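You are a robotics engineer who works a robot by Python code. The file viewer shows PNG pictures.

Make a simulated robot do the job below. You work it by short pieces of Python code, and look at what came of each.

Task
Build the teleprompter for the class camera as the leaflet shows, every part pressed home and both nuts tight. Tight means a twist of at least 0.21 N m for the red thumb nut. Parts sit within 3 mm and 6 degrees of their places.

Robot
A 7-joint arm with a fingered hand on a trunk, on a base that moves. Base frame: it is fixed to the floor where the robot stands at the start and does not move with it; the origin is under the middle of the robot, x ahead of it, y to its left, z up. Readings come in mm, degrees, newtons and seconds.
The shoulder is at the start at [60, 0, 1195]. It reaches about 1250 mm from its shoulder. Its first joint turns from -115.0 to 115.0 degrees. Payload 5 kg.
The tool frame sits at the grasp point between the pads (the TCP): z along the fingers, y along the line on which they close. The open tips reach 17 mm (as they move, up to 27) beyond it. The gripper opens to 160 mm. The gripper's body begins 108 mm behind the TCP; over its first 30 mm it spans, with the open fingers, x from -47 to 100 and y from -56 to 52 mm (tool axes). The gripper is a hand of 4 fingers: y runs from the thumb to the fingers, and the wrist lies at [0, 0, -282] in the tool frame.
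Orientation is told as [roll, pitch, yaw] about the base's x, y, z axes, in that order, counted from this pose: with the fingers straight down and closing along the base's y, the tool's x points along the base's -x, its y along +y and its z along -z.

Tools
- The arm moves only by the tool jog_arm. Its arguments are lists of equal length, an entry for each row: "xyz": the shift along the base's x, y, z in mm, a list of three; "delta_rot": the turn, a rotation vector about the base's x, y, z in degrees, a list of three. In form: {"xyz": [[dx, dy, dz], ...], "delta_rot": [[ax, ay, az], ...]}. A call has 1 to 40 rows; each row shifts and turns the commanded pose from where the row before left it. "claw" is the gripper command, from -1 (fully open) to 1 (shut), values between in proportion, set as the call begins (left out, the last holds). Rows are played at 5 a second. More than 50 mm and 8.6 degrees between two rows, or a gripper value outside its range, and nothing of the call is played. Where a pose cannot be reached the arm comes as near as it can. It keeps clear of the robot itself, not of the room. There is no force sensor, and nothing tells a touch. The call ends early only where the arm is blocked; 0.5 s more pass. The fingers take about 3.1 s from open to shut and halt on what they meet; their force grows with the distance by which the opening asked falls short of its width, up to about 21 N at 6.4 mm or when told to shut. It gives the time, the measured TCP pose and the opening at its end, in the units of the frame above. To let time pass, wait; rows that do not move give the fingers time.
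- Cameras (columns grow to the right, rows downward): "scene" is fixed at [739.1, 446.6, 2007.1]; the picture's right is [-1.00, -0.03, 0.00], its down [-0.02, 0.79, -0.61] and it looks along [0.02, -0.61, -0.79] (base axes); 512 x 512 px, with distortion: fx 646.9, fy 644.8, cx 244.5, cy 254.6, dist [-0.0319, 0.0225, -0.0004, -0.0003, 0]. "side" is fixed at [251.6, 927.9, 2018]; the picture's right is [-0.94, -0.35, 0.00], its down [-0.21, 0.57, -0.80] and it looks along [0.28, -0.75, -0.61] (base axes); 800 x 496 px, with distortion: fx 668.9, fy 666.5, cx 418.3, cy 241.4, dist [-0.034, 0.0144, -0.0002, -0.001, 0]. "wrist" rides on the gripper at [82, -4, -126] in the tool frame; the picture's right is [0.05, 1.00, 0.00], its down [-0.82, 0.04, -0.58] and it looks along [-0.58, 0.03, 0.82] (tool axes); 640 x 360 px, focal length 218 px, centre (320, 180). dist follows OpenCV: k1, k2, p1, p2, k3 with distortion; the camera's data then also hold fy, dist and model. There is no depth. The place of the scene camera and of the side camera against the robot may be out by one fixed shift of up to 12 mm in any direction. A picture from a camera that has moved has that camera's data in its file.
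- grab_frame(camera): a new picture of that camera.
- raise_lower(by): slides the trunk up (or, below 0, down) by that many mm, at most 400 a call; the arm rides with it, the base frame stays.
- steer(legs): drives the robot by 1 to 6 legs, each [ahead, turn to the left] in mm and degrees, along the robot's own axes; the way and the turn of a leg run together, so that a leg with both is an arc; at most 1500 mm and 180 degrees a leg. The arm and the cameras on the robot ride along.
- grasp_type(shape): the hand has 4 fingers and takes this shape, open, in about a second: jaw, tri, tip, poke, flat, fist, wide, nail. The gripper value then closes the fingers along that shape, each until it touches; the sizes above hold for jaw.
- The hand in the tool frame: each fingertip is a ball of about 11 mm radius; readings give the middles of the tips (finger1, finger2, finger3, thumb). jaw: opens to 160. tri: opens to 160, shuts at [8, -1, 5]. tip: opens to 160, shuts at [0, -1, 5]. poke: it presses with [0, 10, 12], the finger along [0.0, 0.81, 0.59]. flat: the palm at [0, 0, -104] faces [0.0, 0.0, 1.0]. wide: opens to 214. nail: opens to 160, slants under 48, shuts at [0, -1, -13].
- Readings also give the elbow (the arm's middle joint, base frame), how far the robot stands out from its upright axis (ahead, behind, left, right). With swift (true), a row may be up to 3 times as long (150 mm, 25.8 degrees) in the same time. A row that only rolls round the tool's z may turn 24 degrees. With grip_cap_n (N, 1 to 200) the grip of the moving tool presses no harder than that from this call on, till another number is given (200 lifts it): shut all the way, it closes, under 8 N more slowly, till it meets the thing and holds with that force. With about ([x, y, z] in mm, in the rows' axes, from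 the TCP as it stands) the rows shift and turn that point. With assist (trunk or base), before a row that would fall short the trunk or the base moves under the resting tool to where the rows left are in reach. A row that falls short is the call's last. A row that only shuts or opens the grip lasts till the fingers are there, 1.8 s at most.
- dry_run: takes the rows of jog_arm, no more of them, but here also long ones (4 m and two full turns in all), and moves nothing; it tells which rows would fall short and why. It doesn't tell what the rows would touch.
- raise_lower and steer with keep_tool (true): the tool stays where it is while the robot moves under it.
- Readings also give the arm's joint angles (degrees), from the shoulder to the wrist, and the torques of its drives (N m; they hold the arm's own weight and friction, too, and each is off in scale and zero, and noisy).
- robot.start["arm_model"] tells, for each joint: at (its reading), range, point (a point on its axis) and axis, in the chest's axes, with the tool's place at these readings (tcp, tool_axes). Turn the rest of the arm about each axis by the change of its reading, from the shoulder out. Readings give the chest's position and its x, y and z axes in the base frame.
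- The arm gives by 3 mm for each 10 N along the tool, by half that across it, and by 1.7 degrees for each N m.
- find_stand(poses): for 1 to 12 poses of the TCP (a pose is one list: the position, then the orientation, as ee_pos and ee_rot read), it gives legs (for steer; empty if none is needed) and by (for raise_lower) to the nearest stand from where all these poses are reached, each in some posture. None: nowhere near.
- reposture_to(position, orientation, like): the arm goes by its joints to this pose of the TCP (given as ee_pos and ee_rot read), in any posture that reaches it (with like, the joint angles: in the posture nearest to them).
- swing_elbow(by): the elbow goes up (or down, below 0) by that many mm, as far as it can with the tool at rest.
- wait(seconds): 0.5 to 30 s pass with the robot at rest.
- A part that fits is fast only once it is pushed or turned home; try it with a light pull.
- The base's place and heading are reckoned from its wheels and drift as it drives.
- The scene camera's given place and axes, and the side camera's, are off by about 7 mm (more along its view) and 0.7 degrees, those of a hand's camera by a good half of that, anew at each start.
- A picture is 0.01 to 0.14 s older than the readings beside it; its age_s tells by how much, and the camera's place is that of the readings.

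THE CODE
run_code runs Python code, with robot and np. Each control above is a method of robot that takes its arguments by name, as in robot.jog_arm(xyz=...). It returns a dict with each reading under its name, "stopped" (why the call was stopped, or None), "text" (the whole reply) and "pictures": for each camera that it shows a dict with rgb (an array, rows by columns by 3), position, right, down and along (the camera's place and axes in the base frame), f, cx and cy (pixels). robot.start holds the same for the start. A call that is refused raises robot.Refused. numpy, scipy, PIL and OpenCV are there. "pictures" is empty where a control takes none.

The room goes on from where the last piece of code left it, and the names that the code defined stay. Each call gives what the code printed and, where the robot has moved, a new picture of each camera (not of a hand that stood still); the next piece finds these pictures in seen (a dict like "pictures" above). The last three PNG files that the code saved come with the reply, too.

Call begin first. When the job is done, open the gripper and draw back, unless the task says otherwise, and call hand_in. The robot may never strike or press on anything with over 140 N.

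Request:
begin()

```text
The code runs in /workdir/runs/start0.
time: 0.0
ee_pos: [247.8, -498.0, 1106.4]
ee_rot: [0.0, 0.0, 0.0]
finger_gap: 159.7
shape: jaw
fingertips: [[29.7, 90.6, 6.9], [0.1, 89.5, 5.8], [-30.1, 90.2, 7.4], [-0.4, -92.1, 4.2]]
joint angles: [103.8, 17.5, 40.0, 118.7, -15.0, 48.7, -145.2]
joint torques: [-1.58, -23.27, 3.03, -12.59, -0.49, 0.73, -0.21]
elbow: [41.8, -182.3, 1660.0]
trunk travel left (down, up): [-550.0, 440.0]
robot x, y, heading: [2.6, -3.7, -0.1]
stands out: [314.0, 310.0, 350.0, 605.0]
chest position: [-0.9, 0.4, 1194.8]
chest axes: [[1.0, 0.0, 0.0], [0.0, 1.0, 0.0001], [0.0, -0.0001, 1.0]]
at 0 s; pictures: scene, wrist, side
```

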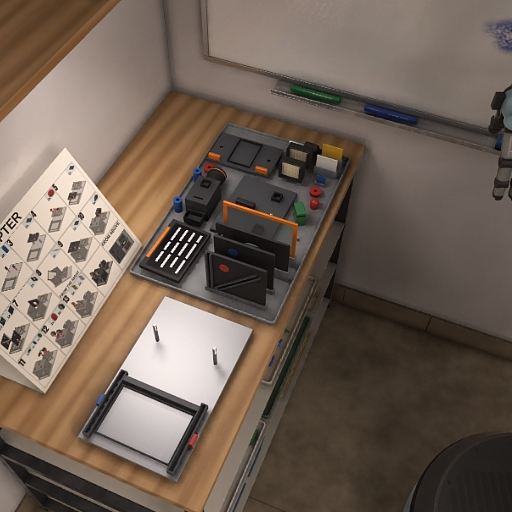

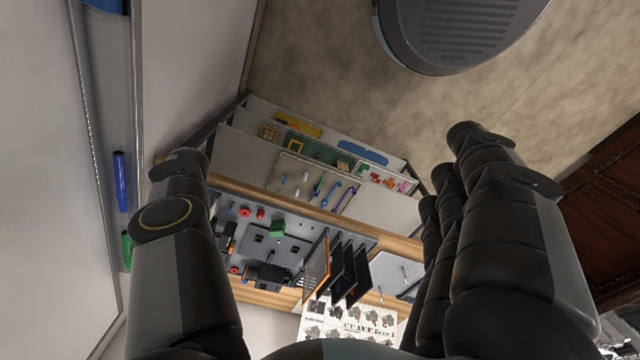

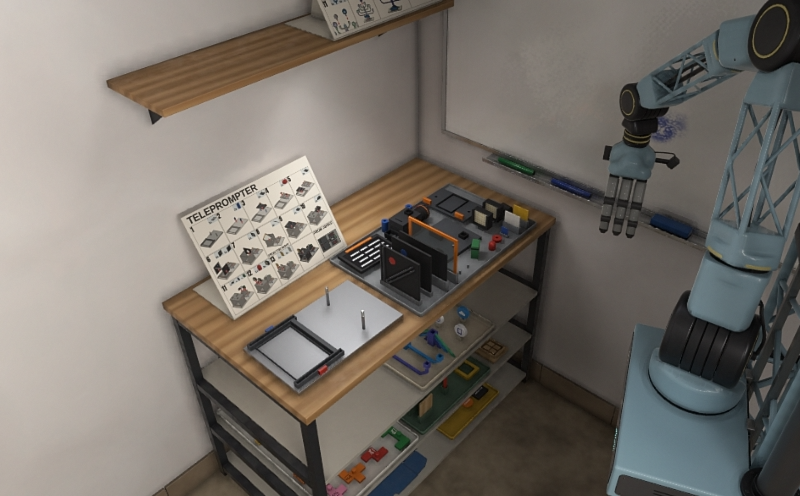

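```python
import json, os
from PIL import Image
print(robot.start.keys())
for k,v in robot.start.items():
    if k not in('pictures','text'): print(k,v)
for c,p in robot.start['pictures'].items():
    print(c,{k:v for k,v in p.items() if k!='rgb'})
def crop(p,box,s,name):
    im=Image.fromarray(p['rgb']).crop(box); im=im.resize((im.width*s,im.height*s),Image.LANCZOS); im.save(name)
P=robot.start['pictures']
crop(P['side'],(170,140,360,330),6,'a.png')
crop(P['scene'],(120,110,370,340),5,'b.png')
crop(P['scene'],(0,130,260,500),3,'c.png')
print(os.listdir('.'))
```

```text
dict_keys(['stopped', 'text', 'time', 'ee_pos', 'ee_rot', 'finger_gap', 'shape', 'fingertips', 'joint angles', 'joint torques', 'elbow', 'trunk travel left (down, up)', 'robot x, y, heading', 'stands out', 'chest position', 'chest axes', 'pictures', 'arm_model'])
stopped None
time 0.0
ee_pos [247.8, -498.0, 1106.4]
ee_rot [0.0, 0.0, 0.0]
finger_gap 159.7
shape jaw
fingertips [[29.7, 90.6, 6.9], [0.1, 89.5, 5.8], [-30.1, 90.2, 7.4], [-0.4, -92.1, 4.2]]
joint angles [103.8, 17.5, 40.0, 118.7, -15.0, 48.7, -145.2]
joint torques [-1.58, -23.27, 3.03, -12.59, -0.49, 0.73, -0.21]
elbow [41.8, -182.3, 1660.0]
trunk travel left (down, up) [-550.0, 440.0]
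robot x, y, heading [2.6, -3.7, -0.1]
stands out [314.0, 310.0, 350.0, 605.0]
chest position [-0.9, 0.4, 1194.8]
chest axes [[1.0, 0.0, 0.0], [0.0, 1.0, 0.0001], [0.0, -0.0001, 1.0]]
arm_model {'at': [103.83, 17.54, 40.02, 118.67, -15.0, 48.7, -145.15], 'range': [[-112.0, 112.0], [-18.0, 155.0], [-147.0, 147.0], [2.0, 147.0], [-164.0, 164.0], [-115.0, 115.0], [-172.0, 172.0]], 'point': [[60.0, 0.1, -99.9], [60.0, 0.1, 0.1], [49.2, -43.7, 142.9], [43.4, -183.1, 466.1], [113.3, -303.1, 400.2], [247.8, -496.3, 193.4], [247.8, -496.3, 123.4]], 'axis': [[0.0, -0.0001, -1.0], [0.971, -0.2391, 0.0], [-0.0721, -0.2925, 0.9535], [0.8902, 0.4123, 0.1937], [0.4292, -0.6167, -0.6599], [0.8204, 0.5718, -0.0007], [-0.0006, -0.0005, -1.0]], 'slides': [False, False, False, False, False, False, False], 'tcp': [247.7, -496.4, -88.3], 'tool_axes': [[-1.0, -0.0005, 0.0006], [-0.0005, 1.0, -0.0005], [-0.0006, -0.0005, -1.0]]}
scene {'position': array([ 739.1,  446.6, 2007.1]), 'right': array([-0.9995, -0.0307,  0.    ]), 'down': array([-0.0243,  0.7916, -0.6105]), 'along': array([ 0.0188, -0.6102, -0.792 ]), 'f': 646.9, 'cx': 244.5, 'cy': 254.6, 'fy': 644.8, 'dist': array([-0.0319,  0.0225, -0.0004, -0.0003,  0.    ]), 'model': 'radial', 'age_s': 0.072}
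wrist {'position': array([ 165.4, -502.5, 1231.6]), 'right': array([-0.052 ,  0.9986,  0.0017]), 'down': array([0.8165, 0.0415, 0.5759]), 'along': array([ 0.575 ,  0.0314, -0.8175]), 'f': 217.7, 'cx': 320.0, 'cy': 180.0, 'age_s': 0.026}
side {'position': array([ 251.6,  927.9, 2018. ]), 'right': array([-0.9383, -0.3459,  0.    ]), 'down': array([-0.2096,  0.5685, -0.7955]), 'along': array([ 0.2752, -0.7464, -0.6059]), 'f': 668.9, 'cx': 418.3, 'cy': 241.4, 'fy': 666.5, 'dist': array([-0.034 ,  0.0144, -0.0002, -0.001 ,  0.    ]), 'model': 'radial', 'age_s': 0.069}
['now.json', '.link', '.new', 'a.png', '.mark', 'c.png', '.shown', 'printed.txt', 'pics', 'b.png']
at 0 s; pictures: a.png, b.png, c.png
```

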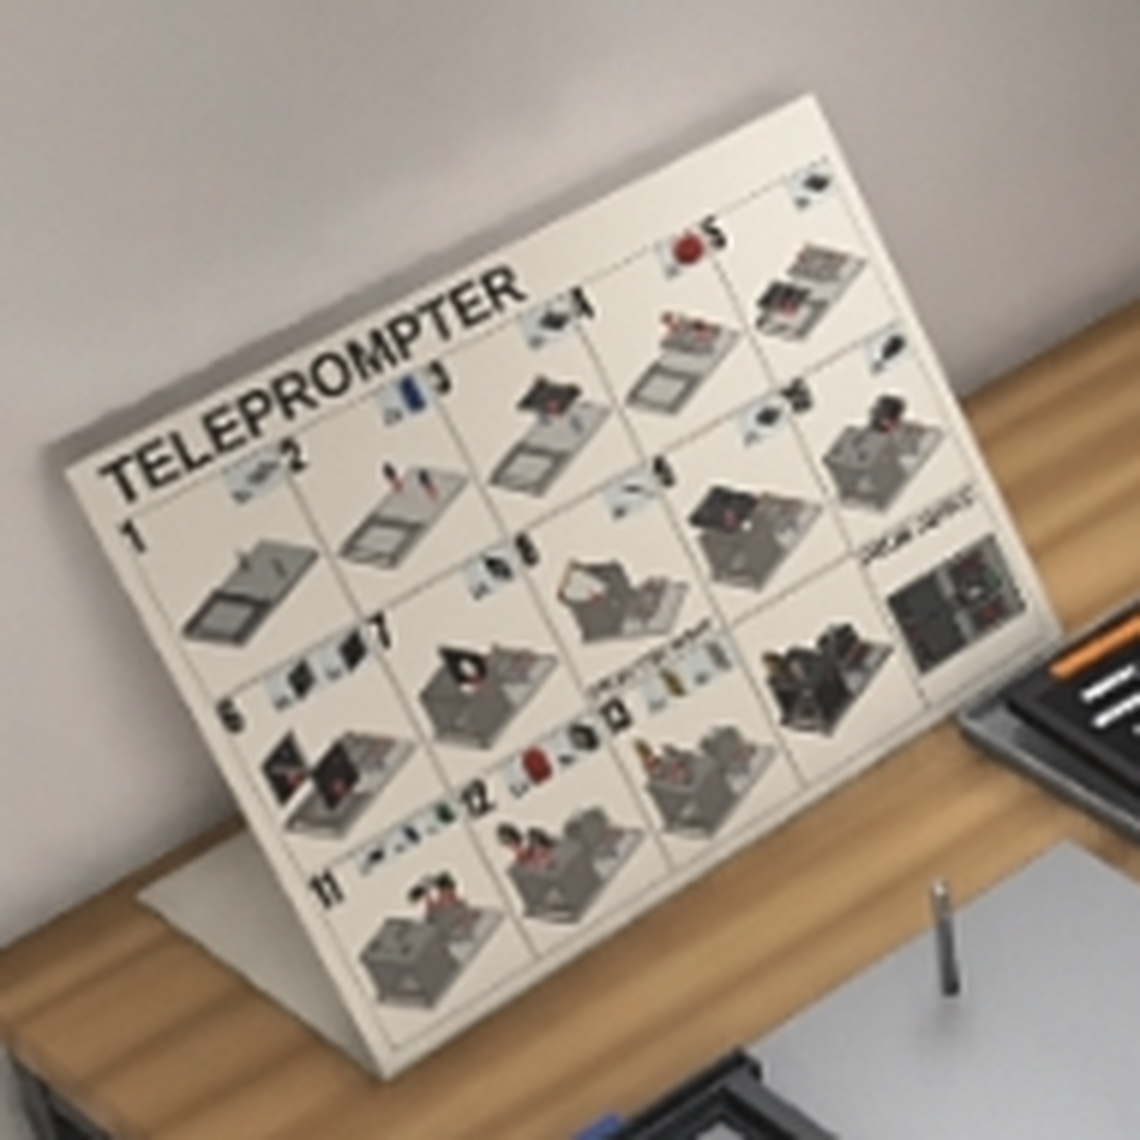

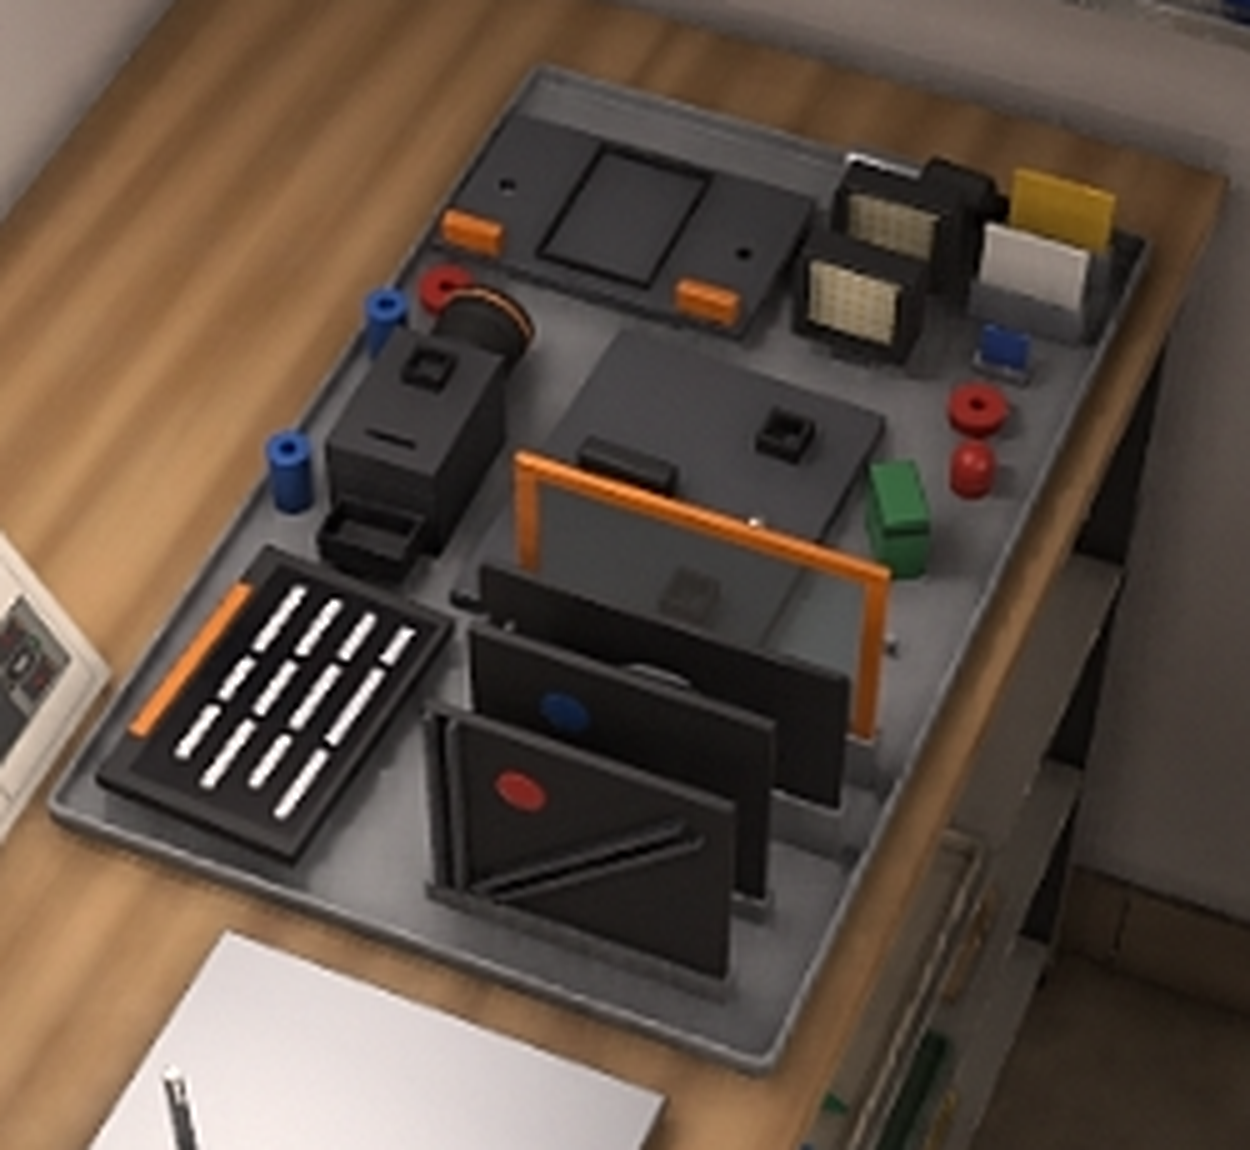

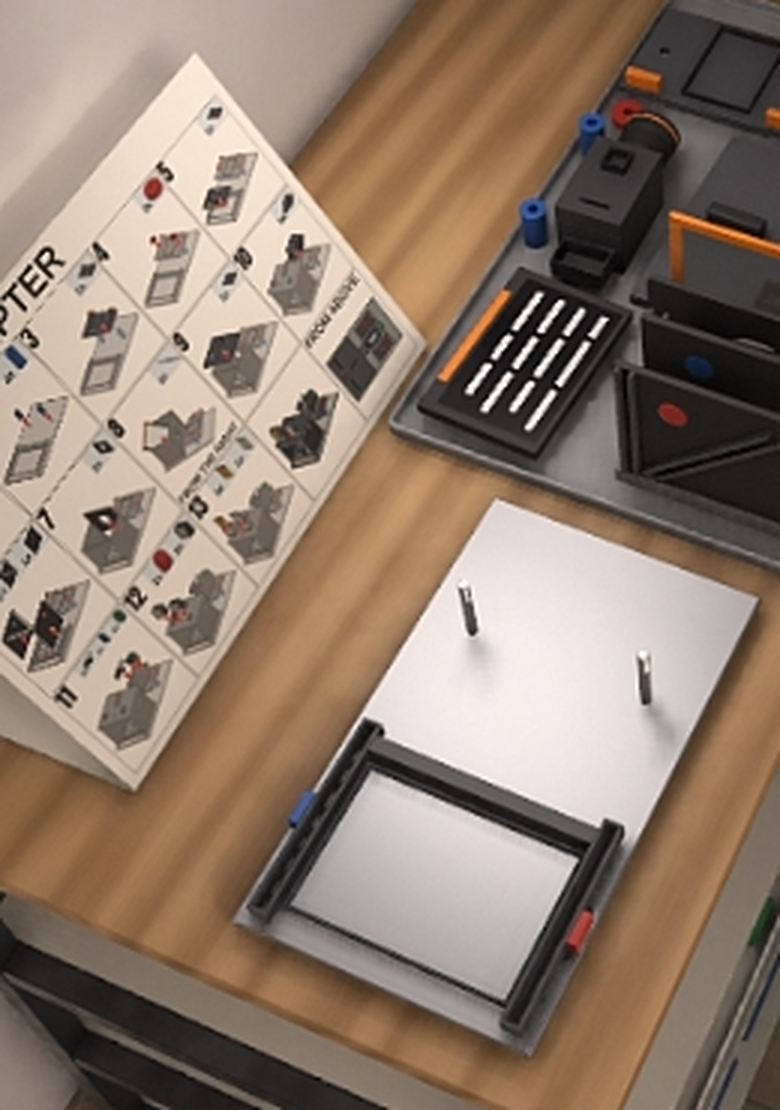

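```python
lib = r'''
import numpy as np, cv2, pickle
from PIL import Image, ImageDraw
from scipy.spatial.transform import Rotation as Rot
np.set_printoptions(precision=2,suppress=True,linewidth=150)
def Kd(p):
    K=np.array([[p['f'],0,p['cx']],[0,p.get('fy',p['f']),p['cy']],[0,0,1.]])
    d=np.array(p.get('dist',np.zeros(5)),float)
    return K,d
def Rc(p):
    M=np.array([p['right'],p['down'],p['along']],float)
    u,s,vt=np.linalg.svd(M); return u@vt
def ray(p,uv):
    K,d=Kd(p)
    n=cv2.undistortPoints(np.array([[uv]],float),K,d)[0,0]
    v=Rc(p).T@np.array([n[0],n[1],1.]); return np.array(p['position'],float),v/np.linalg.norm(v)
def proj(p,X):
    K,d=Kd(p); X=np.atleast_2d(np.array(X,float))
    Y=(X-np.array(p['position']))@Rc(p).T
    return cv2.projectPoints(Y.reshape(-1,1,3),np.zeros(3),np.zeros(3),K,d)[0][:,0]
def onz(p,uv,z):
    o,v=ray(p,uv); return o+v*(z-o[2])/v[2]
def tri(obs):
    A=np.zeros((3,3));b=np.zeros(3);rs=[]
    for p,uv in obs:
        o,v=ray(p,uv);M=np.eye(3)-np.outer(v,v);A+=M;b+=M@o;rs.append((o,M))
    X=np.linalg.solve(A,b)
    return X,np.array([np.linalg.norm(M@(X-o)) for o,M in rs])
def crop(p,box,s,name,grid=0,gamma=1.0):
    a=p['rgb']
    if gamma!=1: a=(255*(a/255.)**gamma).astype(np.uint8)
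    im=Image.fromarray(a).crop(box); im=im.resize((int(im.width*s),int(im.height*s)),Image.BICUBIC)
    if grid:
        d=ImageDraw.Draw(im)
        for x in range((box[0]//grid+1)*grid,box[2],grid):
            X=(x-box[0]+.5)*s; d.line([(X,0),(X,8)],fill=(0,255,0)); d.text((X+2,8),str(x),fill=(0,255,0))
            for y in range((box[1]//grid+1)*grid,box[3],grid):
                Y=(y-box[1]+.5)*s; d.point([(X,Y),(X+1,Y),(X-1,Y),(X,Y+1),(X,Y-1)],fill=(0,255,0))
        for y in range((box[1]//grid+1)*grid,box[3],grid):
            Y=(y-box[1]+.5)*s; d.line([(0,Y),(8,Y)],fill=(0,255,0)); d.text((10,Y-4),str(y),fill=(0,255,0))
    if name: im.save(name)
    return im
'''
open('lib0.py','w').write(lib); exec(lib)
S,D=P['scene'],P['side']
pairs={'table FL':((179,508),(306,421)),'table FR':((365,146),(556,218)),'table BR':((172,90),(420,158)),
'plate FL':((176,481),(298,393)),'plate FR':((253,329),(404,315)),'plate BR':((166,296),(349,280)),'plate BL':((78,437),(243,349)),
'leaf TR':((65,148),(305,156)),'leaf BL':((45,393),(234,319)),'leaf BR':((142,245),(348,247)),'studB':((154.5,324.5),(326.5,287)),'studF':((214.5,347.5),(362.5,309.5)),
'orangeTL':((224,201),(408,216)),'orangeTR':((297,225),(458,239))}
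for k,(a,b) in pairs.items(): print(k,*tri([(S,a),(D,b)]))
crop(D,(320,170,570,330),5,'a.png',20,0.7)
crop(D,(0,0,500,200),2,'b.png',20)
```

```text
table FL [875.38  59.01 671.88] [9.87 9.87]
table FR [ 444.46 -910.14  754.68] [4.42 4.42]
table BR [ 1020.76 -1190.52   713.82] [6.47 6.47]
plate FL [883.86  41.94 761.12] [1.08 1.08]
plate FR [ 744.8  -303.53  757.27] [2.54 2.54]
plate BR [ 949.66 -389.75  752.61] [2.43 2.43]
plate BL [1090.54  -42.76  753.36] [0.86 0.86]
leaf TR [1178.85 -611.66 1003.35] [5.93 5.93]
leaf BL [1183.22 -142.45  739.79] [1.39 1.39]
leaf BR [1029.55 -553.09  734.8 ] [3.31 3.31]
studB [ 954.79 -267.94  824.08] [2.63 2.63]
studF [ 822.78 -211.05  833.46] [2.33 2.33]
orangeTL [ 819.61 -540.53  915.89] [6.03 6.03]
orangeTR [ 652.76 -477.05  917.89] [1.61 1.61]
at 0 s; pictures: a.png, b.png
```

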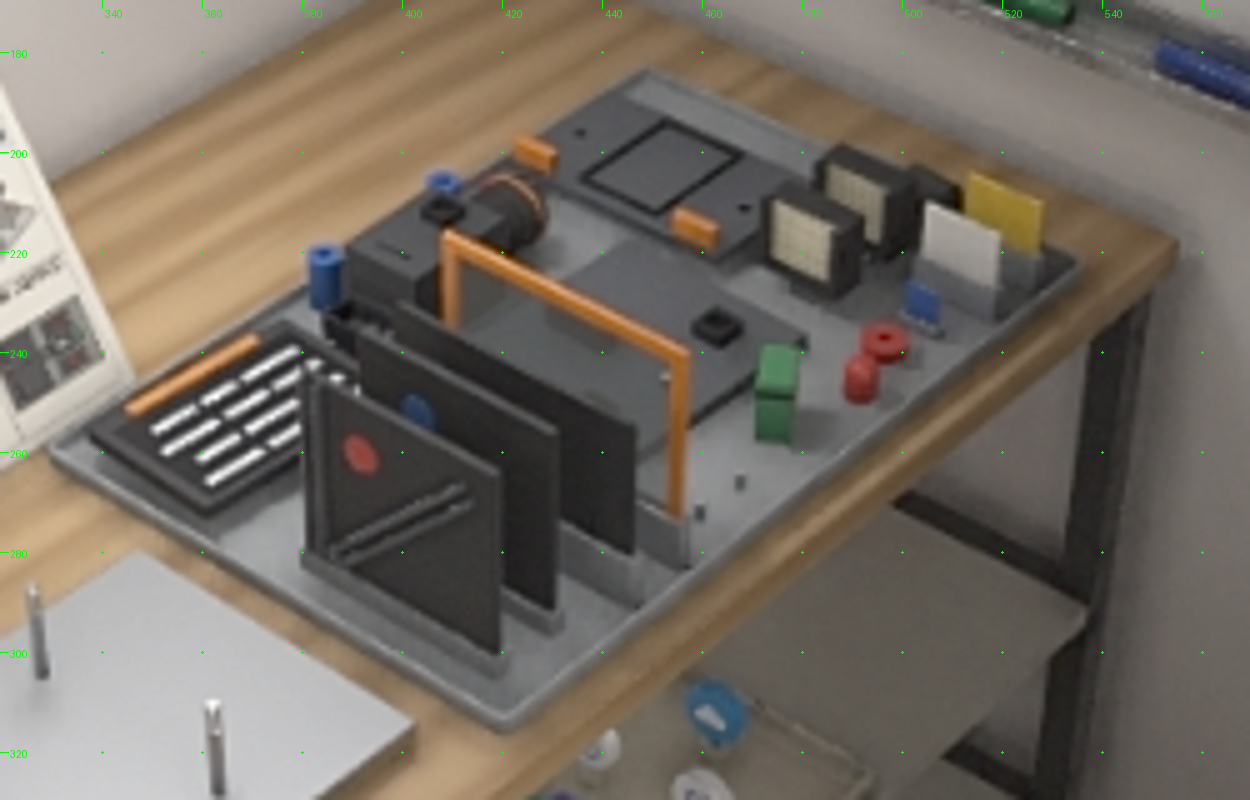

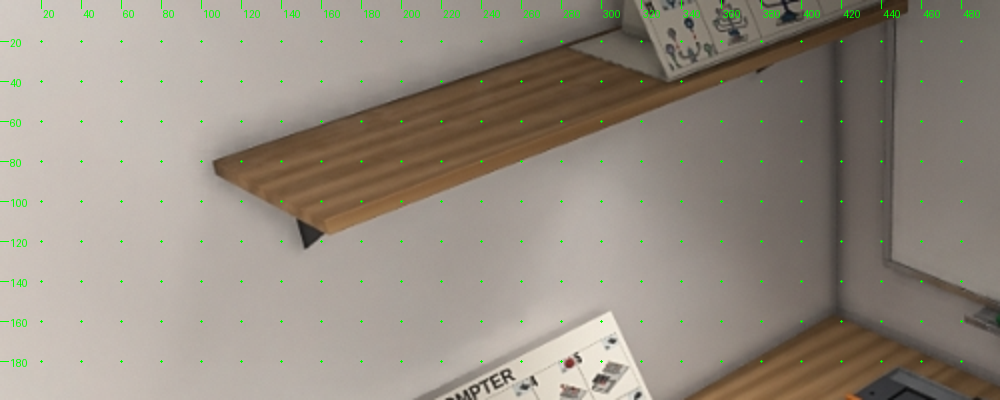

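```python
th=np.radians(-22); U=np.array([np.cos(th),np.sin(th),0]); V=np.array([-np.sin(th),np.cos(th),0]); Z=np.array([0,0,1.])
def uv(X): return np.array([X@U,X@V,X[2]])
for k,(a,b) in pairs.items(): print(k,uv(tri([(S,a),(D,b)])[0]))
for px in [(556,218),(420,158),(163,303),(306,421)]: print(px,uv(onz(D,px,745)))
def onplane(p,px,n,d):
    o,v=ray(p,px); return o+v*(d-o@n)/(v@n)
for uw in (1330,1380):
    X=onplane(D,(107,79),U,uw); print('shelf',uv(X),uv(onz(D,(162,109),X[2])),uv(onz(D,(440,0),X[2])))
print(uv(onz(D,(620,500),300)),uv(onz(D,(638,325),300)))
print(open('now.json').read()[:300])
```

```text
table FL [789.53 382.64 671.88]
table FR [ 753.04 -677.37  754.68]
table BR [1392.4  -721.45  713.82]
plate FL [803.79 369.98 761.12]
plate FR [804.27  -2.42 757.27]
plate BR [1026.52   -5.62  752.61]
plate BL [1027.15  368.88  753.36]
leaf TR [1322.14 -125.52 1003.35]
leaf BL [1150.42  311.17  739.79]
leaf BR [1161.78 -127.14  734.8 ]
studB [985.64 109.24 824.08]
studF [841.93 112.54 833.46]
orangeTL [ 962.41 -194.14  915.89]
orangeTR [ 783.94 -197.78  917.89]
(556, 218) [ 758.71 -682.9   745.  ]
(420, 158) [1353.6  -671.74  745.  ]
(163, 303) [1347.49  411.91  745.  ]
(306, 421) [737.38 404.77 745.  ]
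shelf [1330.    389.43 1413.73] [1103.43  387.25 1413.73] [1142.87 -522.96 1413.73]
shelf [1380.    369.86 1392.81] [1145.59  367.61 1392.81] [1186.39 -574.11 1392.81]
[ 166.84 -203.01  300.  ] [ 467.1  -880.56  300.  ]
{"scene": "pics/001_scene", "wrist": "pics/001_wrist", "side": "pics/001_side"}
at 0 s; pictures: none, as the robot has not moved
```

```python
lib1=r'''
th=np.radians(-22); U=np.array([np.cos(th),np.sin(th),0]); V=np.array([-np.sin(th),np.cos(th),0]); Z=np.array([0,0,1.])
B=np.array([U,V,Z])   # base -> table
R0=np.diag([-1.,1,-1])
def RT(yaw=0,pitch=0,roll=0):
    return Rot.from_euler('xyz',[roll,pitch,yaw],degrees=True).as_matrix()@R0
def rv(v): return Rot.from_rotvec(np.radians(v)).as_matrix()
def eul(R): return Rot.from_matrix(R@R0).as_euler('xyz',degrees=True)[::-1]
class St: pass
st=St(); st.log=[]; st.pics=[]
def upd(r):
    st.r=r; st.p=B@np.array(r['ee_pos']); st.R=B@Rot.from_euler('xyz',r['ee_rot'],degrees=True).as_matrix()@R0
    st.q=np.array(r['joint angles']); st.tq=np.array(r['joint torques']); st.gap=r['finger_gap']; st.tips=np.array(r['fingertips'])
    st.log.append({k:v for k,v in r.items() if k not in('pictures','text')})
    if r.get('stopped'): print('STOPPED:',r['stopped'])
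    return r
def show(tag=''):
    print(tag,'p',st.p,'ypr',eul(st.R),'err',st.p-st.cp,'gap',st.gap,'q',st.q,'tq',st.tq)
def sync(): st.cp=st.p.copy(); st.cR=st.R.copy()
def rows(p0,R0_,p1,R1,step,rstep):
    d=p1-p0; w=Rot.from_matrix(R1@R0_.T).as_rotvec(degrees=True)
    n=int(max(1,np.ceil(np.linalg.norm(d)/step-1e-6),np.ceil(np.linalg.norm(w)/rstep-1e-6)))
    return [list(B.T@d/n)]*n,[list(B.T@w/n)]*n
def go(p=None,R=None,claw=None,step=35,rstep=7,**kw):
    p=st.cp.copy() if p is None else np.array(p,float); R=st.cR if R is None else R
    x,w=rows(st.cp,st.cR,p,R,step,rstep)
    if claw is not None: kw['claw']=float(claw)
    for i in range(0,len(x),40):
        r=upd(robot.jog_arm(xyz=x[i:i+40],delta_rot=w[i:i+40],**kw))
        if r.get('stopped'):
            print(r['text']); sync(); raise RuntimeError('stopped')
    st.cp=p; st.cR=R
    return r
def rel(du=0,dv=0,dz=0,**kw): return go(st.cp+np.array([du,dv,dz]),**kw)
def dry(p,R):
    x,w=rows(st.cp,st.cR,np.array(p,float),R,100,20)
    return robot.dry_run(xyz=x,delta_rot=w)['text']
def tp(p):
    q=dict(p)
    for k in('position','right','down','along'): q[k]=B@np.array(p[k],float)
    return q
def snap(c='wrist'):
    r=robot.grab_frame(camera=c); q=tp(r['pictures'][c]); q['cam']=c; q['tp']=st.p.copy(); q['tR']=st.R.copy(); q['id']=len(st.pics); st.pics.append(q); return q
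def full(p,name,s=2,grid=40,gamma=0.75):
    h,w=p['rgb'].shape[:2]; return crop(p,(0,0,w,h),s,name,grid,gamma)
'''
open('lib1.py','w').write(lib1); exec(lib1)
upd(robot.start); sync(); show()
tgt=B@np.array([450,-60,1150.])
print(dry(tgt,st.cR))
r=go(tgt); print(r['text']); show()
```

```text
p [ 416.31 -368.91 1106.4 ] ypr [22.  0.  0.] err [0. 0. 0.] gap 159.7 q [ 103.8   17.5   40.   118.7  -15.    48.7 -145.2] tq [ -1.58 -23.27   3.03 -12.59  -0.49   0.73  -0.21]
every row is in reach
fingertips at the last pose, as now bent (base frame): [[420.0, 31.0, 1143.0], [450.0, 31.0, 1143.0], [480.0, 31.0, 1143.0], [450.0, -151.0, 1146.0]]
time: 3.3
ee_pos: [450.7, -59.0, 1148.0]
ee_rot: [-0.3, 0.1, 0.0]
finger_gap: 159.7
shape: jaw
fingertips: [[29.8, 91.0, 5.4], [-0.2, 90.0, 6.1], [-29.3, 90.0, 6.0], [-0.4, -92.1, 4.2]]
joint angles: [73.7, -7.2, 61.8, 133.4, 7.8, 50.4, -107.1]
joint torques: [-1.93, -4.74, -1.7, -12.71, -0.45, 0.6, -0.21]
elbow: [84.0, 50.0, 1690.5]
joints allow a turn about the tool's z of: [290.0, -70.0]
trunk travel left (down, up): [-550.0, 440.0]
robot x, y, heading: [2.6, -3.7, -0.1]
stands out: [515.0, 310.0, 350.0, 350.0]
chest position: [-0.9, 0.4, 1194.5]
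chest axes: [[1.0, -0.0001, 0.0], [0.0001, 1.0, 0.0001], [0.0, -0.0001, 1.0]]
 p [ 439.98  114.13 1148.  ] ypr [22.   0.1 -0.3] err [ 0.27  1.19 -2.  ] gap 159.7 q [  73.7   -7.2   61.8  133.4    7.8   50.4 -107.1] tq [ -1.93  -4.74  -1.7  -12.71  -0.45   0.6   -0.21]
at 3 s; pictures: scene, wrist, side
```

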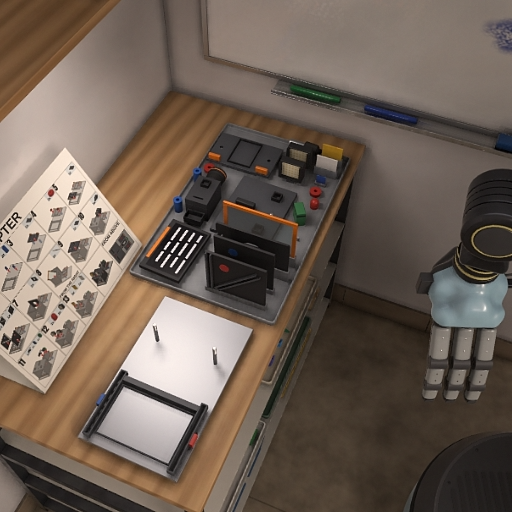

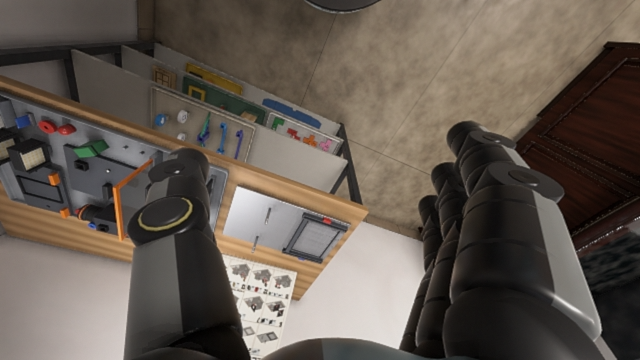

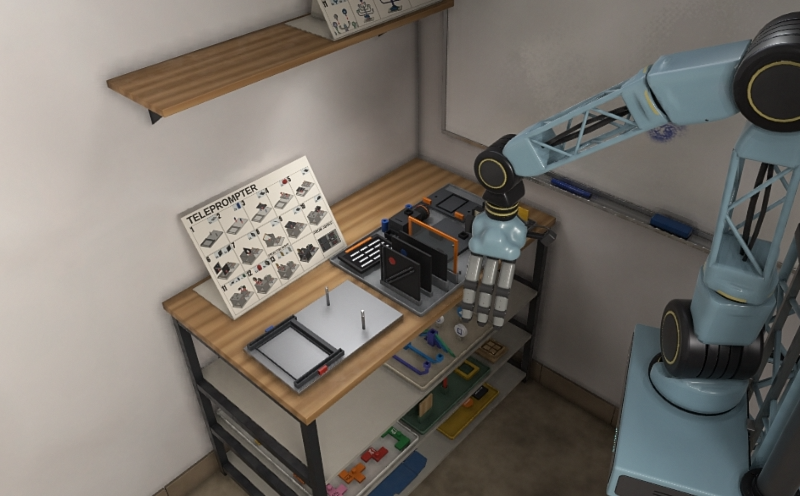

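```python
r=upd(robot.steer(legs=[[0,-46],[305,0],[0,24]])); sync(); print(r['text']); show()
```

```text
STOPPED: stopped in leg 2: the robot was blocked; the commanded pose is now the measured one
time: 8.6
ee_pos: [327.8, -433.2, 1154.5]
ee_rot: [0.1, -0.7, -46.5]
finger_gap: 159.7
shape: jaw
fingertips: [[29.8, 91.0, 5.4], [-0.2, 90.0, 6.1], [-29.3, 90.0, 6.0], [-0.4, -92.1, 4.2]]
joint angles: [73.6, -7.1, 61.4, 133.5, 8.2, 50.3, -107.6]
joint torques: [-1.58, -0.29, 0.51, -15.37, -0.49, -0.1, 0.11]
elbow: [166.7, -99.3, 1693.9]
trunk travel left (down, up): [-549.0, 441.0]
robot x, y, heading: [70.9, -74.9, -46.3]
stands out: [497.0, 311.0, 350.0, 350.0]
chest position: [62.4, -67.2, 1194.9]
chest axes: [[0.6894, -0.7243, 0.0122], [0.7243, 0.6894, 0.0006], [-0.0089, 0.0084, 0.9999]]
stopped in leg 2: the robot was blocked; the commanded pose is now the measured one
 p [ 466.21 -278.86 1154.5 ] ypr [-24.5  -0.7   0.1] err [0. 0. 0.] gap 159.7 q [  73.6   -7.1   61.4  133.5    8.2   50.3 -107.6] tq [ -1.58  -0.29   0.51 -15.37  -0.49  -0.1    0.11]
at 9 s; pictures: scene, wrist, side
```

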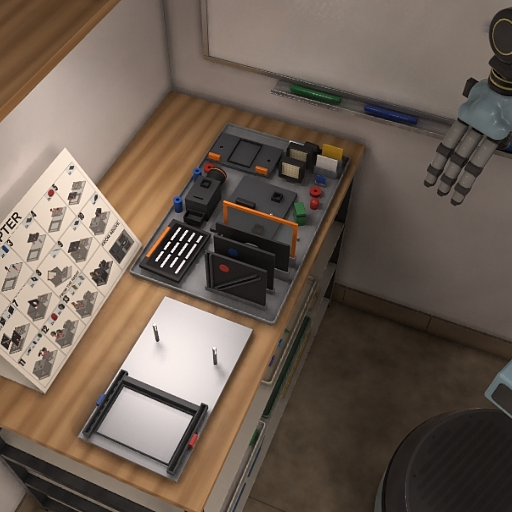

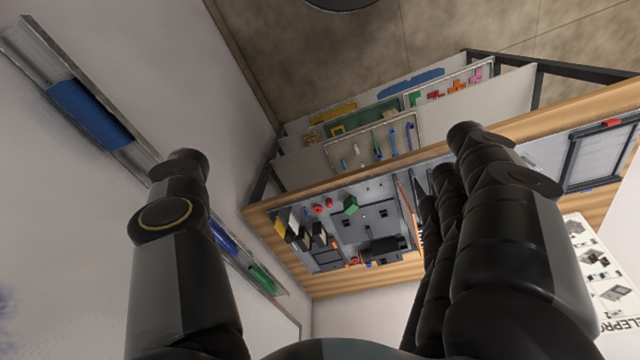

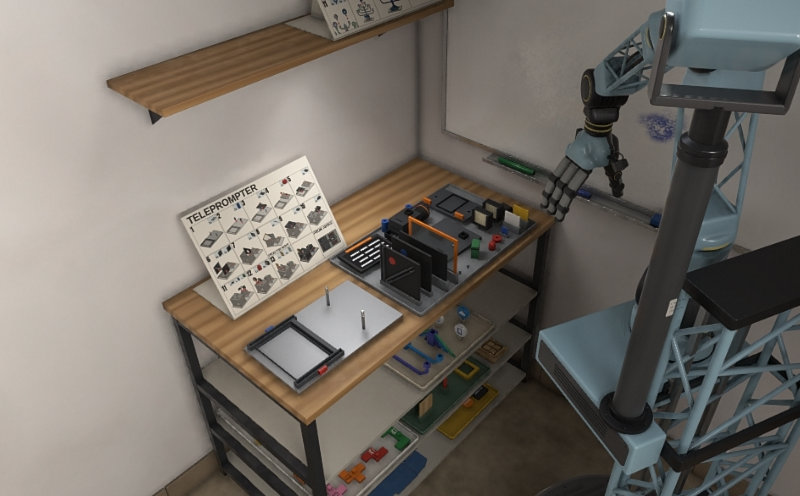

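```python
r=upd(robot.wait(seconds=2)); print(r['text']); sync()
w=snap(); s=snap('scene'); d=snap('side')
full(w,'a.png',2,40,0.6); crop(s,(256,256,512,512),4,'b.png',20,0.5); crop(d,(450,0,800,496),2.5,'c.png',20,0.55)
```

```text
STOPPED: the arm was blocked; the commanded pose is now the measured one
time: 9.2
ee_pos: [341.6, -443.9, 1148.6]
ee_rot: [0.0, -0.1, -46.4]
finger_gap: 159.7
shape: jaw
fingertips: [[29.8, 91.0, 5.4], [-0.2, 90.0, 6.1], [-29.3, 90.0, 6.0], [-0.4, -92.1, 4.2]]
joint angles: [73.6, -7.1, 61.4, 133.4, 8.2, 50.2, -107.6]
joint torques: [-1.9, -5.14, -1.53, -13.48, -0.59, 0.63, -0.12]
elbow: [166.5, -104.9, 1694.6]
trunk travel left (down, up): [-549.0, 441.0]
robot x, y, heading: [69.1, -76.4, -46.5]
stands out: [514.0, 310.0, 350.0, 350.0]
chest position: [72.7, -76.8, 1194.9]
chest axes: [[0.6897, -0.7241, 0.0], [0.7241, 0.6897, -0.001], [0.0008, 0.0007, 1.0]]
stopped: the arm was blocked; the commanded pose is now the measured one
at 9 s; pictures: scene, wrist, side, a.png, b.png, c.png
```

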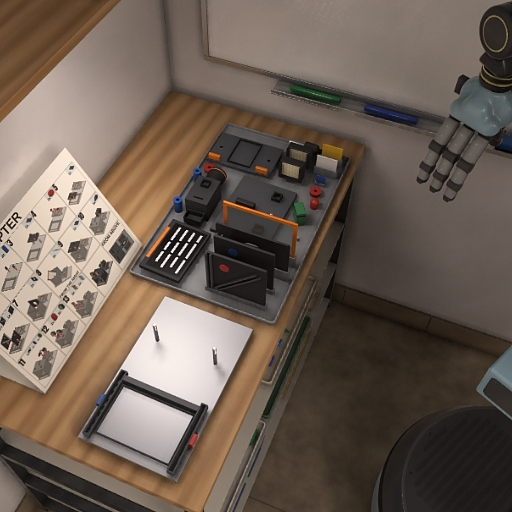

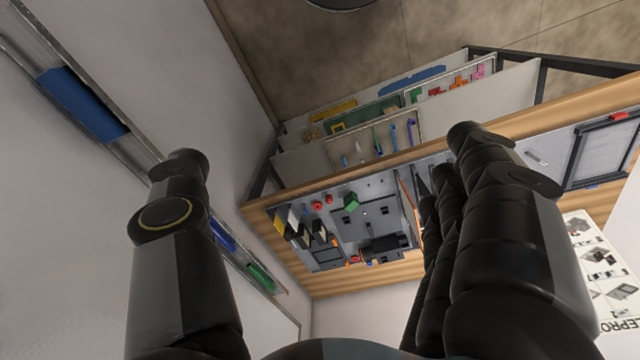

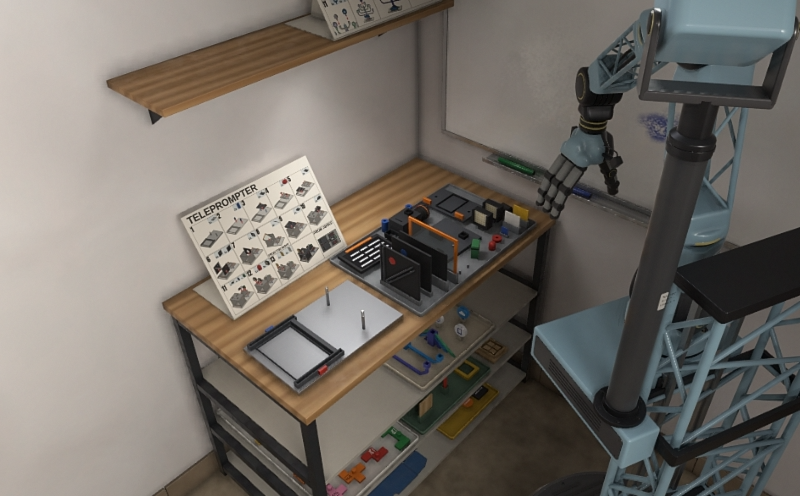

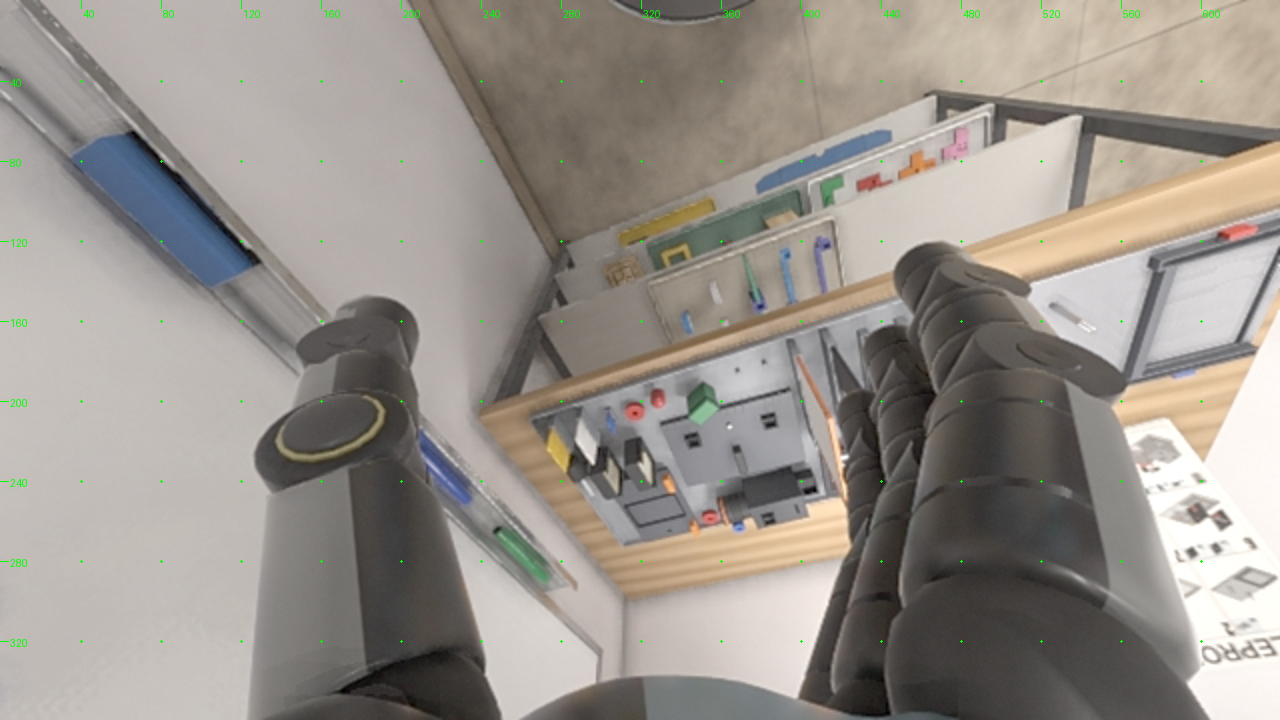

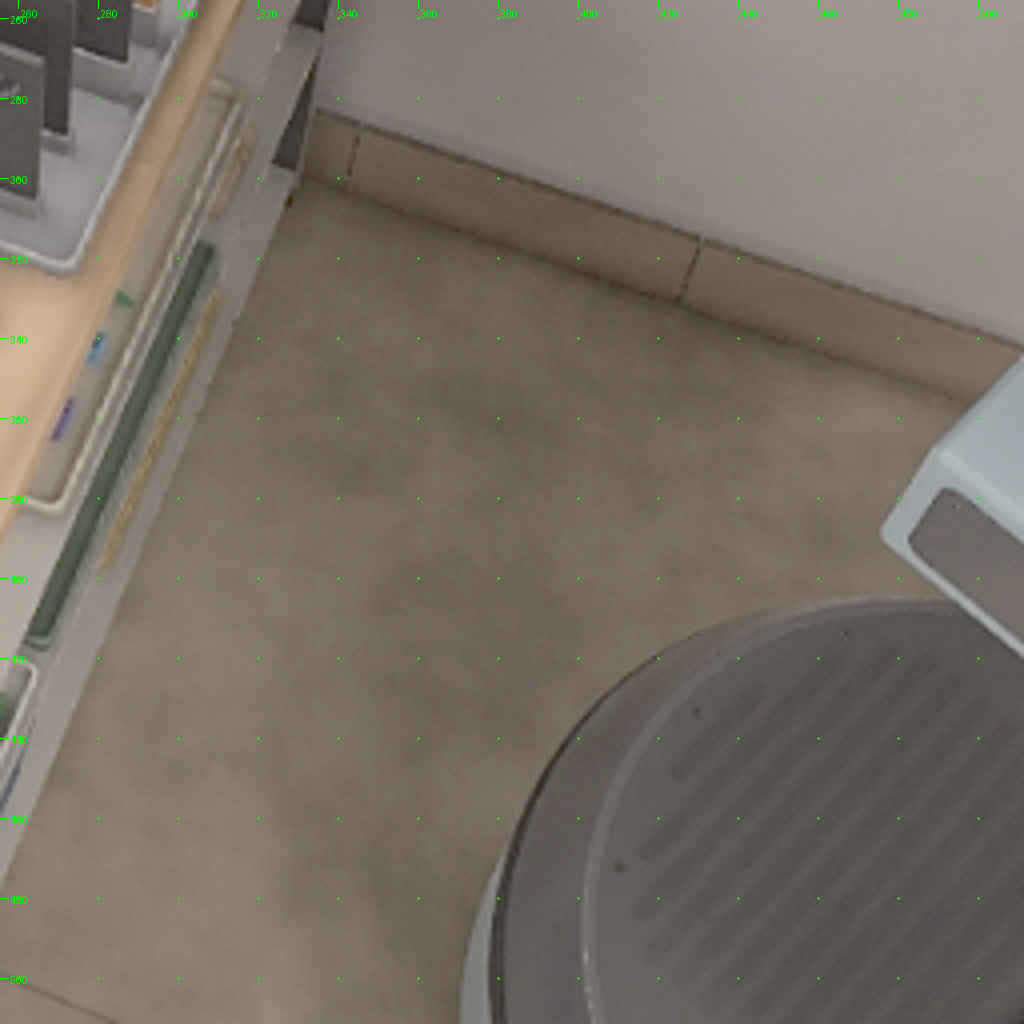

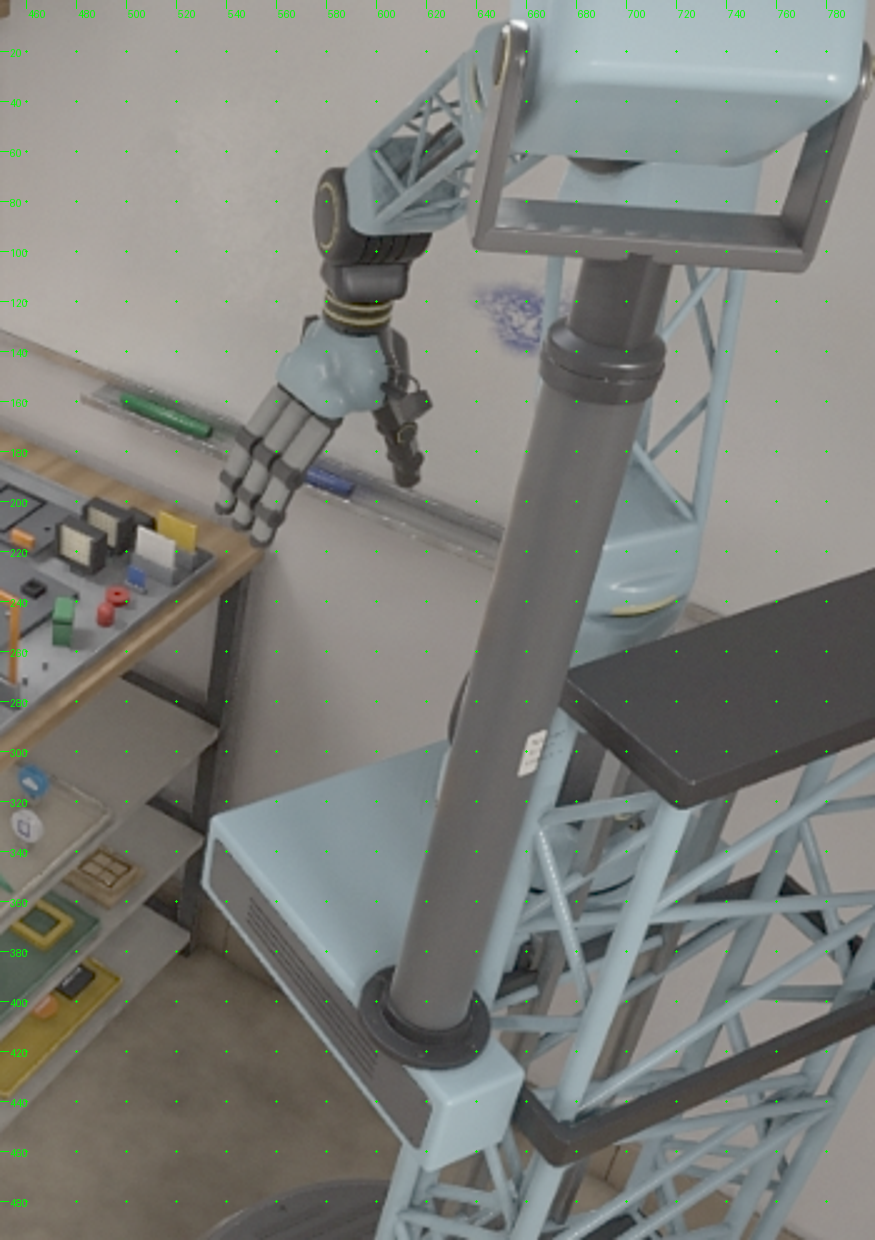

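```python
r=upd(robot.wait(seconds=3)); print(r['chest axes'],r['robot x, y, heading'],r['ee_pos']); 
r=upd(robot.steer(legs=[[50,0]])); print(r['time'],r['chest axes'],r['robot x, y, heading'],r['ee_pos']); 
r=upd(robot.wait(seconds=2)); print(r['chest axes'],r['robot x, y, heading'],r['ee_pos']); sync()
```

```text
[[0.6896, -0.7241, 0.0001], [0.7241, 0.6896, -0.0008], [0.0005, 0.0006, 1.0]] [69.1, -76.3, -46.5] [341.1, -443.8, 1148.7]
STOPPED: stopped in leg 1: the robot was blocked; the commanded pose is now the measured one
15.0 [[0.6899, -0.7239, 0.0037], [0.7239, 0.6899, -0.0004], [-0.0023, 0.0029, 1.0]] [75.1, -80.0, -46.5] [341.7, -445.0, 1151.1]
STOPPED: the arm was blocked; the commanded pose is now the measured one
[[0.6904, -0.7234, 0.001], [0.7234, 0.6904, -0.0021], [0.0008, 0.0021, 1.0]] [81.4, -85.3, -46.3] [349.7, -451.6, 1150.2]
at 16 s; pictures: scene, wrist, side
```

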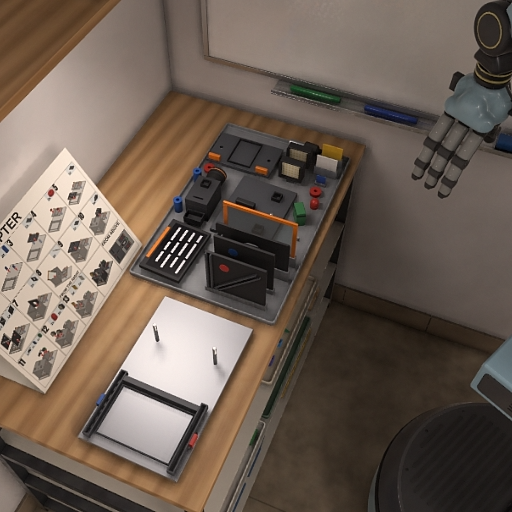

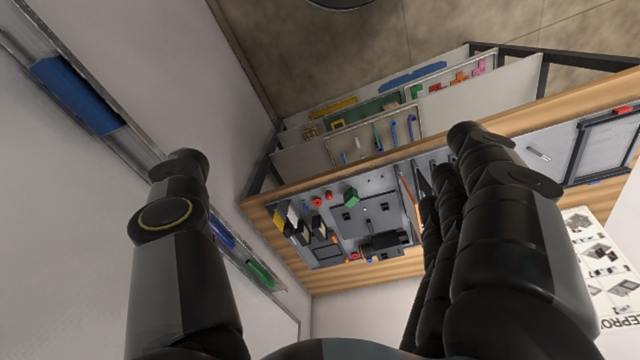

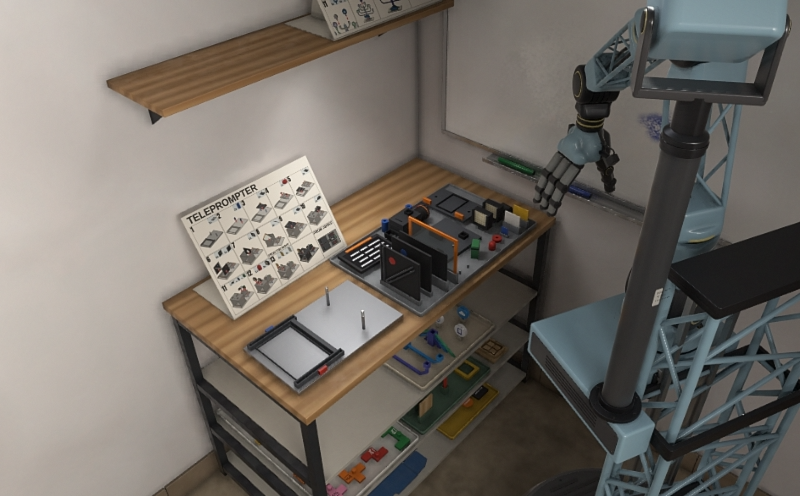

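```python
r=upd(robot.wait(seconds=2)); sync(); show()
for l in st.log[-6:]: print(l['time'],l['robot x, y, heading'],l['chest position'],l['chest axes'][2],l['joint torques'],l['stopped'])
for px in [(345,303),(425,330),(495,355)]: print(uv(onz(S,px,0)))
wr=st.p-282*st.R[:,2]
R1=RT(0,-80,0); p1=wr+np.array([0,60,-150])+282*R1[:,2]
print(p1,dry(p1,R1))
```

```text
p [ 493.45 -287.81 1150.2 ] ypr [-24.4  -0.3  -0.1] err [0. 0. 0.] gap 159.7 q [  73.5   -7.3   61.1  133.5    8.5   50.2 -108. ] tq [ -1.06  -4.55  -2.15 -13.42  -0.39   0.65  -0.2 ]
8.6 [70.9, -74.9, -46.3] [62.4, -67.2, 1194.9] [-0.0089, 0.0084, 0.9999] [-1.58, -0.29, 0.51, -15.37, -0.49, -0.1, 0.11] stopped in leg 2: the robot was blocked; the commanded pose is now the measured one
9.2 [69.1, -76.4, -46.5] [72.7, -76.8, 1194.9] [0.0008, 0.0007, 1.0] [-1.9, -5.14, -1.53, -13.48, -0.59, 0.63, -0.12] the arm was blocked; the commanded pose is now the measured one
12.2 [69.1, -76.3, -46.5] [72.3, -76.8, 1194.9] [0.0005, 0.0006, 1.0] [-1.81, -5.19, -1.91, -13.75, -0.38, 0.71, -0.21] None
15.0 [75.1, -80.0, -46.5] [73.0, -78.6, 1193.9] [-0.0023, 0.0029, 1.0] [-2.24, -4.33, -1.43, -15.38, -0.39, 0.18, -0.22] stopped in leg 1: the robot was blocked; the commanded pose is now the measured one
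15.6 [81.4, -85.3, -46.3] [81.8, -82.7, 1194.7] [0.0008, 0.0021, 1.0] [-0.99, -4.58, -2.16, -13.45, -0.41, 0.67, -0.28] the arm was blocked; the commanded pose is now the measured one
17.6 [81.4, -85.3, -46.3] [81.9, -82.7, 1194.8] [0.0008, 0.0022, 1.0] [-1.06, -4.55, -2.15, -13.42, -0.39, 0.65, -0.2] None
[ 708.81 -667.11    0.  ]
[ 407.34 -672.02    0.  ]
[ 155.49 -670.52    0.  ]
[ 770.02 -226.75 1233.23] would fall short: row 5 (row 5: joint 1, 2, 4 at its end (1 is at the shoulder); short by 18.0 mm and 5.0 degrees; another posture of the arm reaches the last pose; with assist the robot looks for a place from which the rows are in reach)
fingertips at the last pose, as now bent (base frame): [[662.0, -417.0, 1201.0], [667.0, -419.0, 1231.0], [672.0, -421.0, 1260.0], [598.0, -587.0, 1231.0]]
at 18 s; pictures: scene, wrist, side
```

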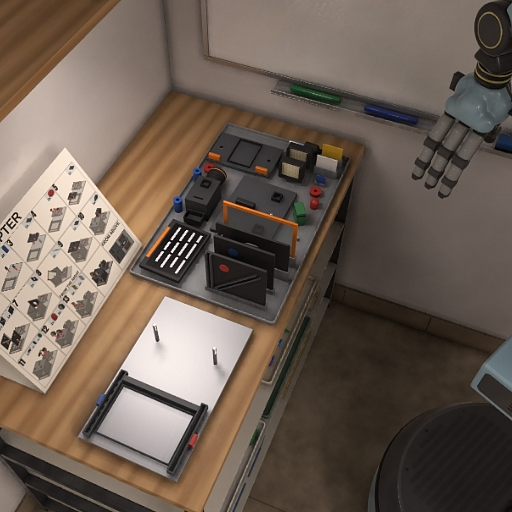

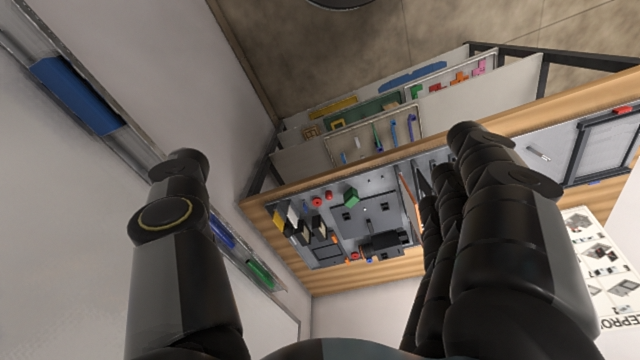

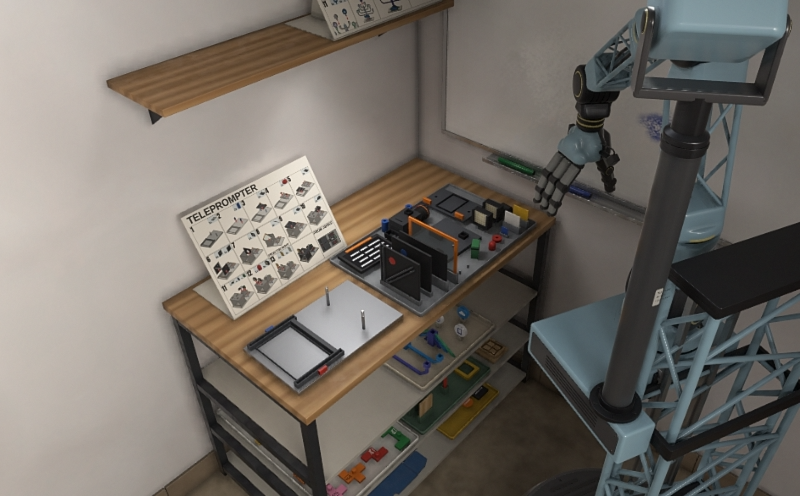

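```python
go(R=rv([0,0,-90])@st.cR); go(R=rv([0,0,-90])@st.cR); show()
w=snap(); full(w,'a.png',2,40,0.6)
```

```text
p [ 493.28 -287.12 1150.5 ] ypr [156.   -0.3   0.4] err [-0.17  0.69  0.3 ] gap 159.7 q [ 81.7  -9.4  68.3 133.2  10.7  51.1  69.3] tq [ -1.19  -1.26  -2.41 -14.    -0.46   0.51  -0.19]
at 24 s; pictures: scene, wrist, side, a.png
```

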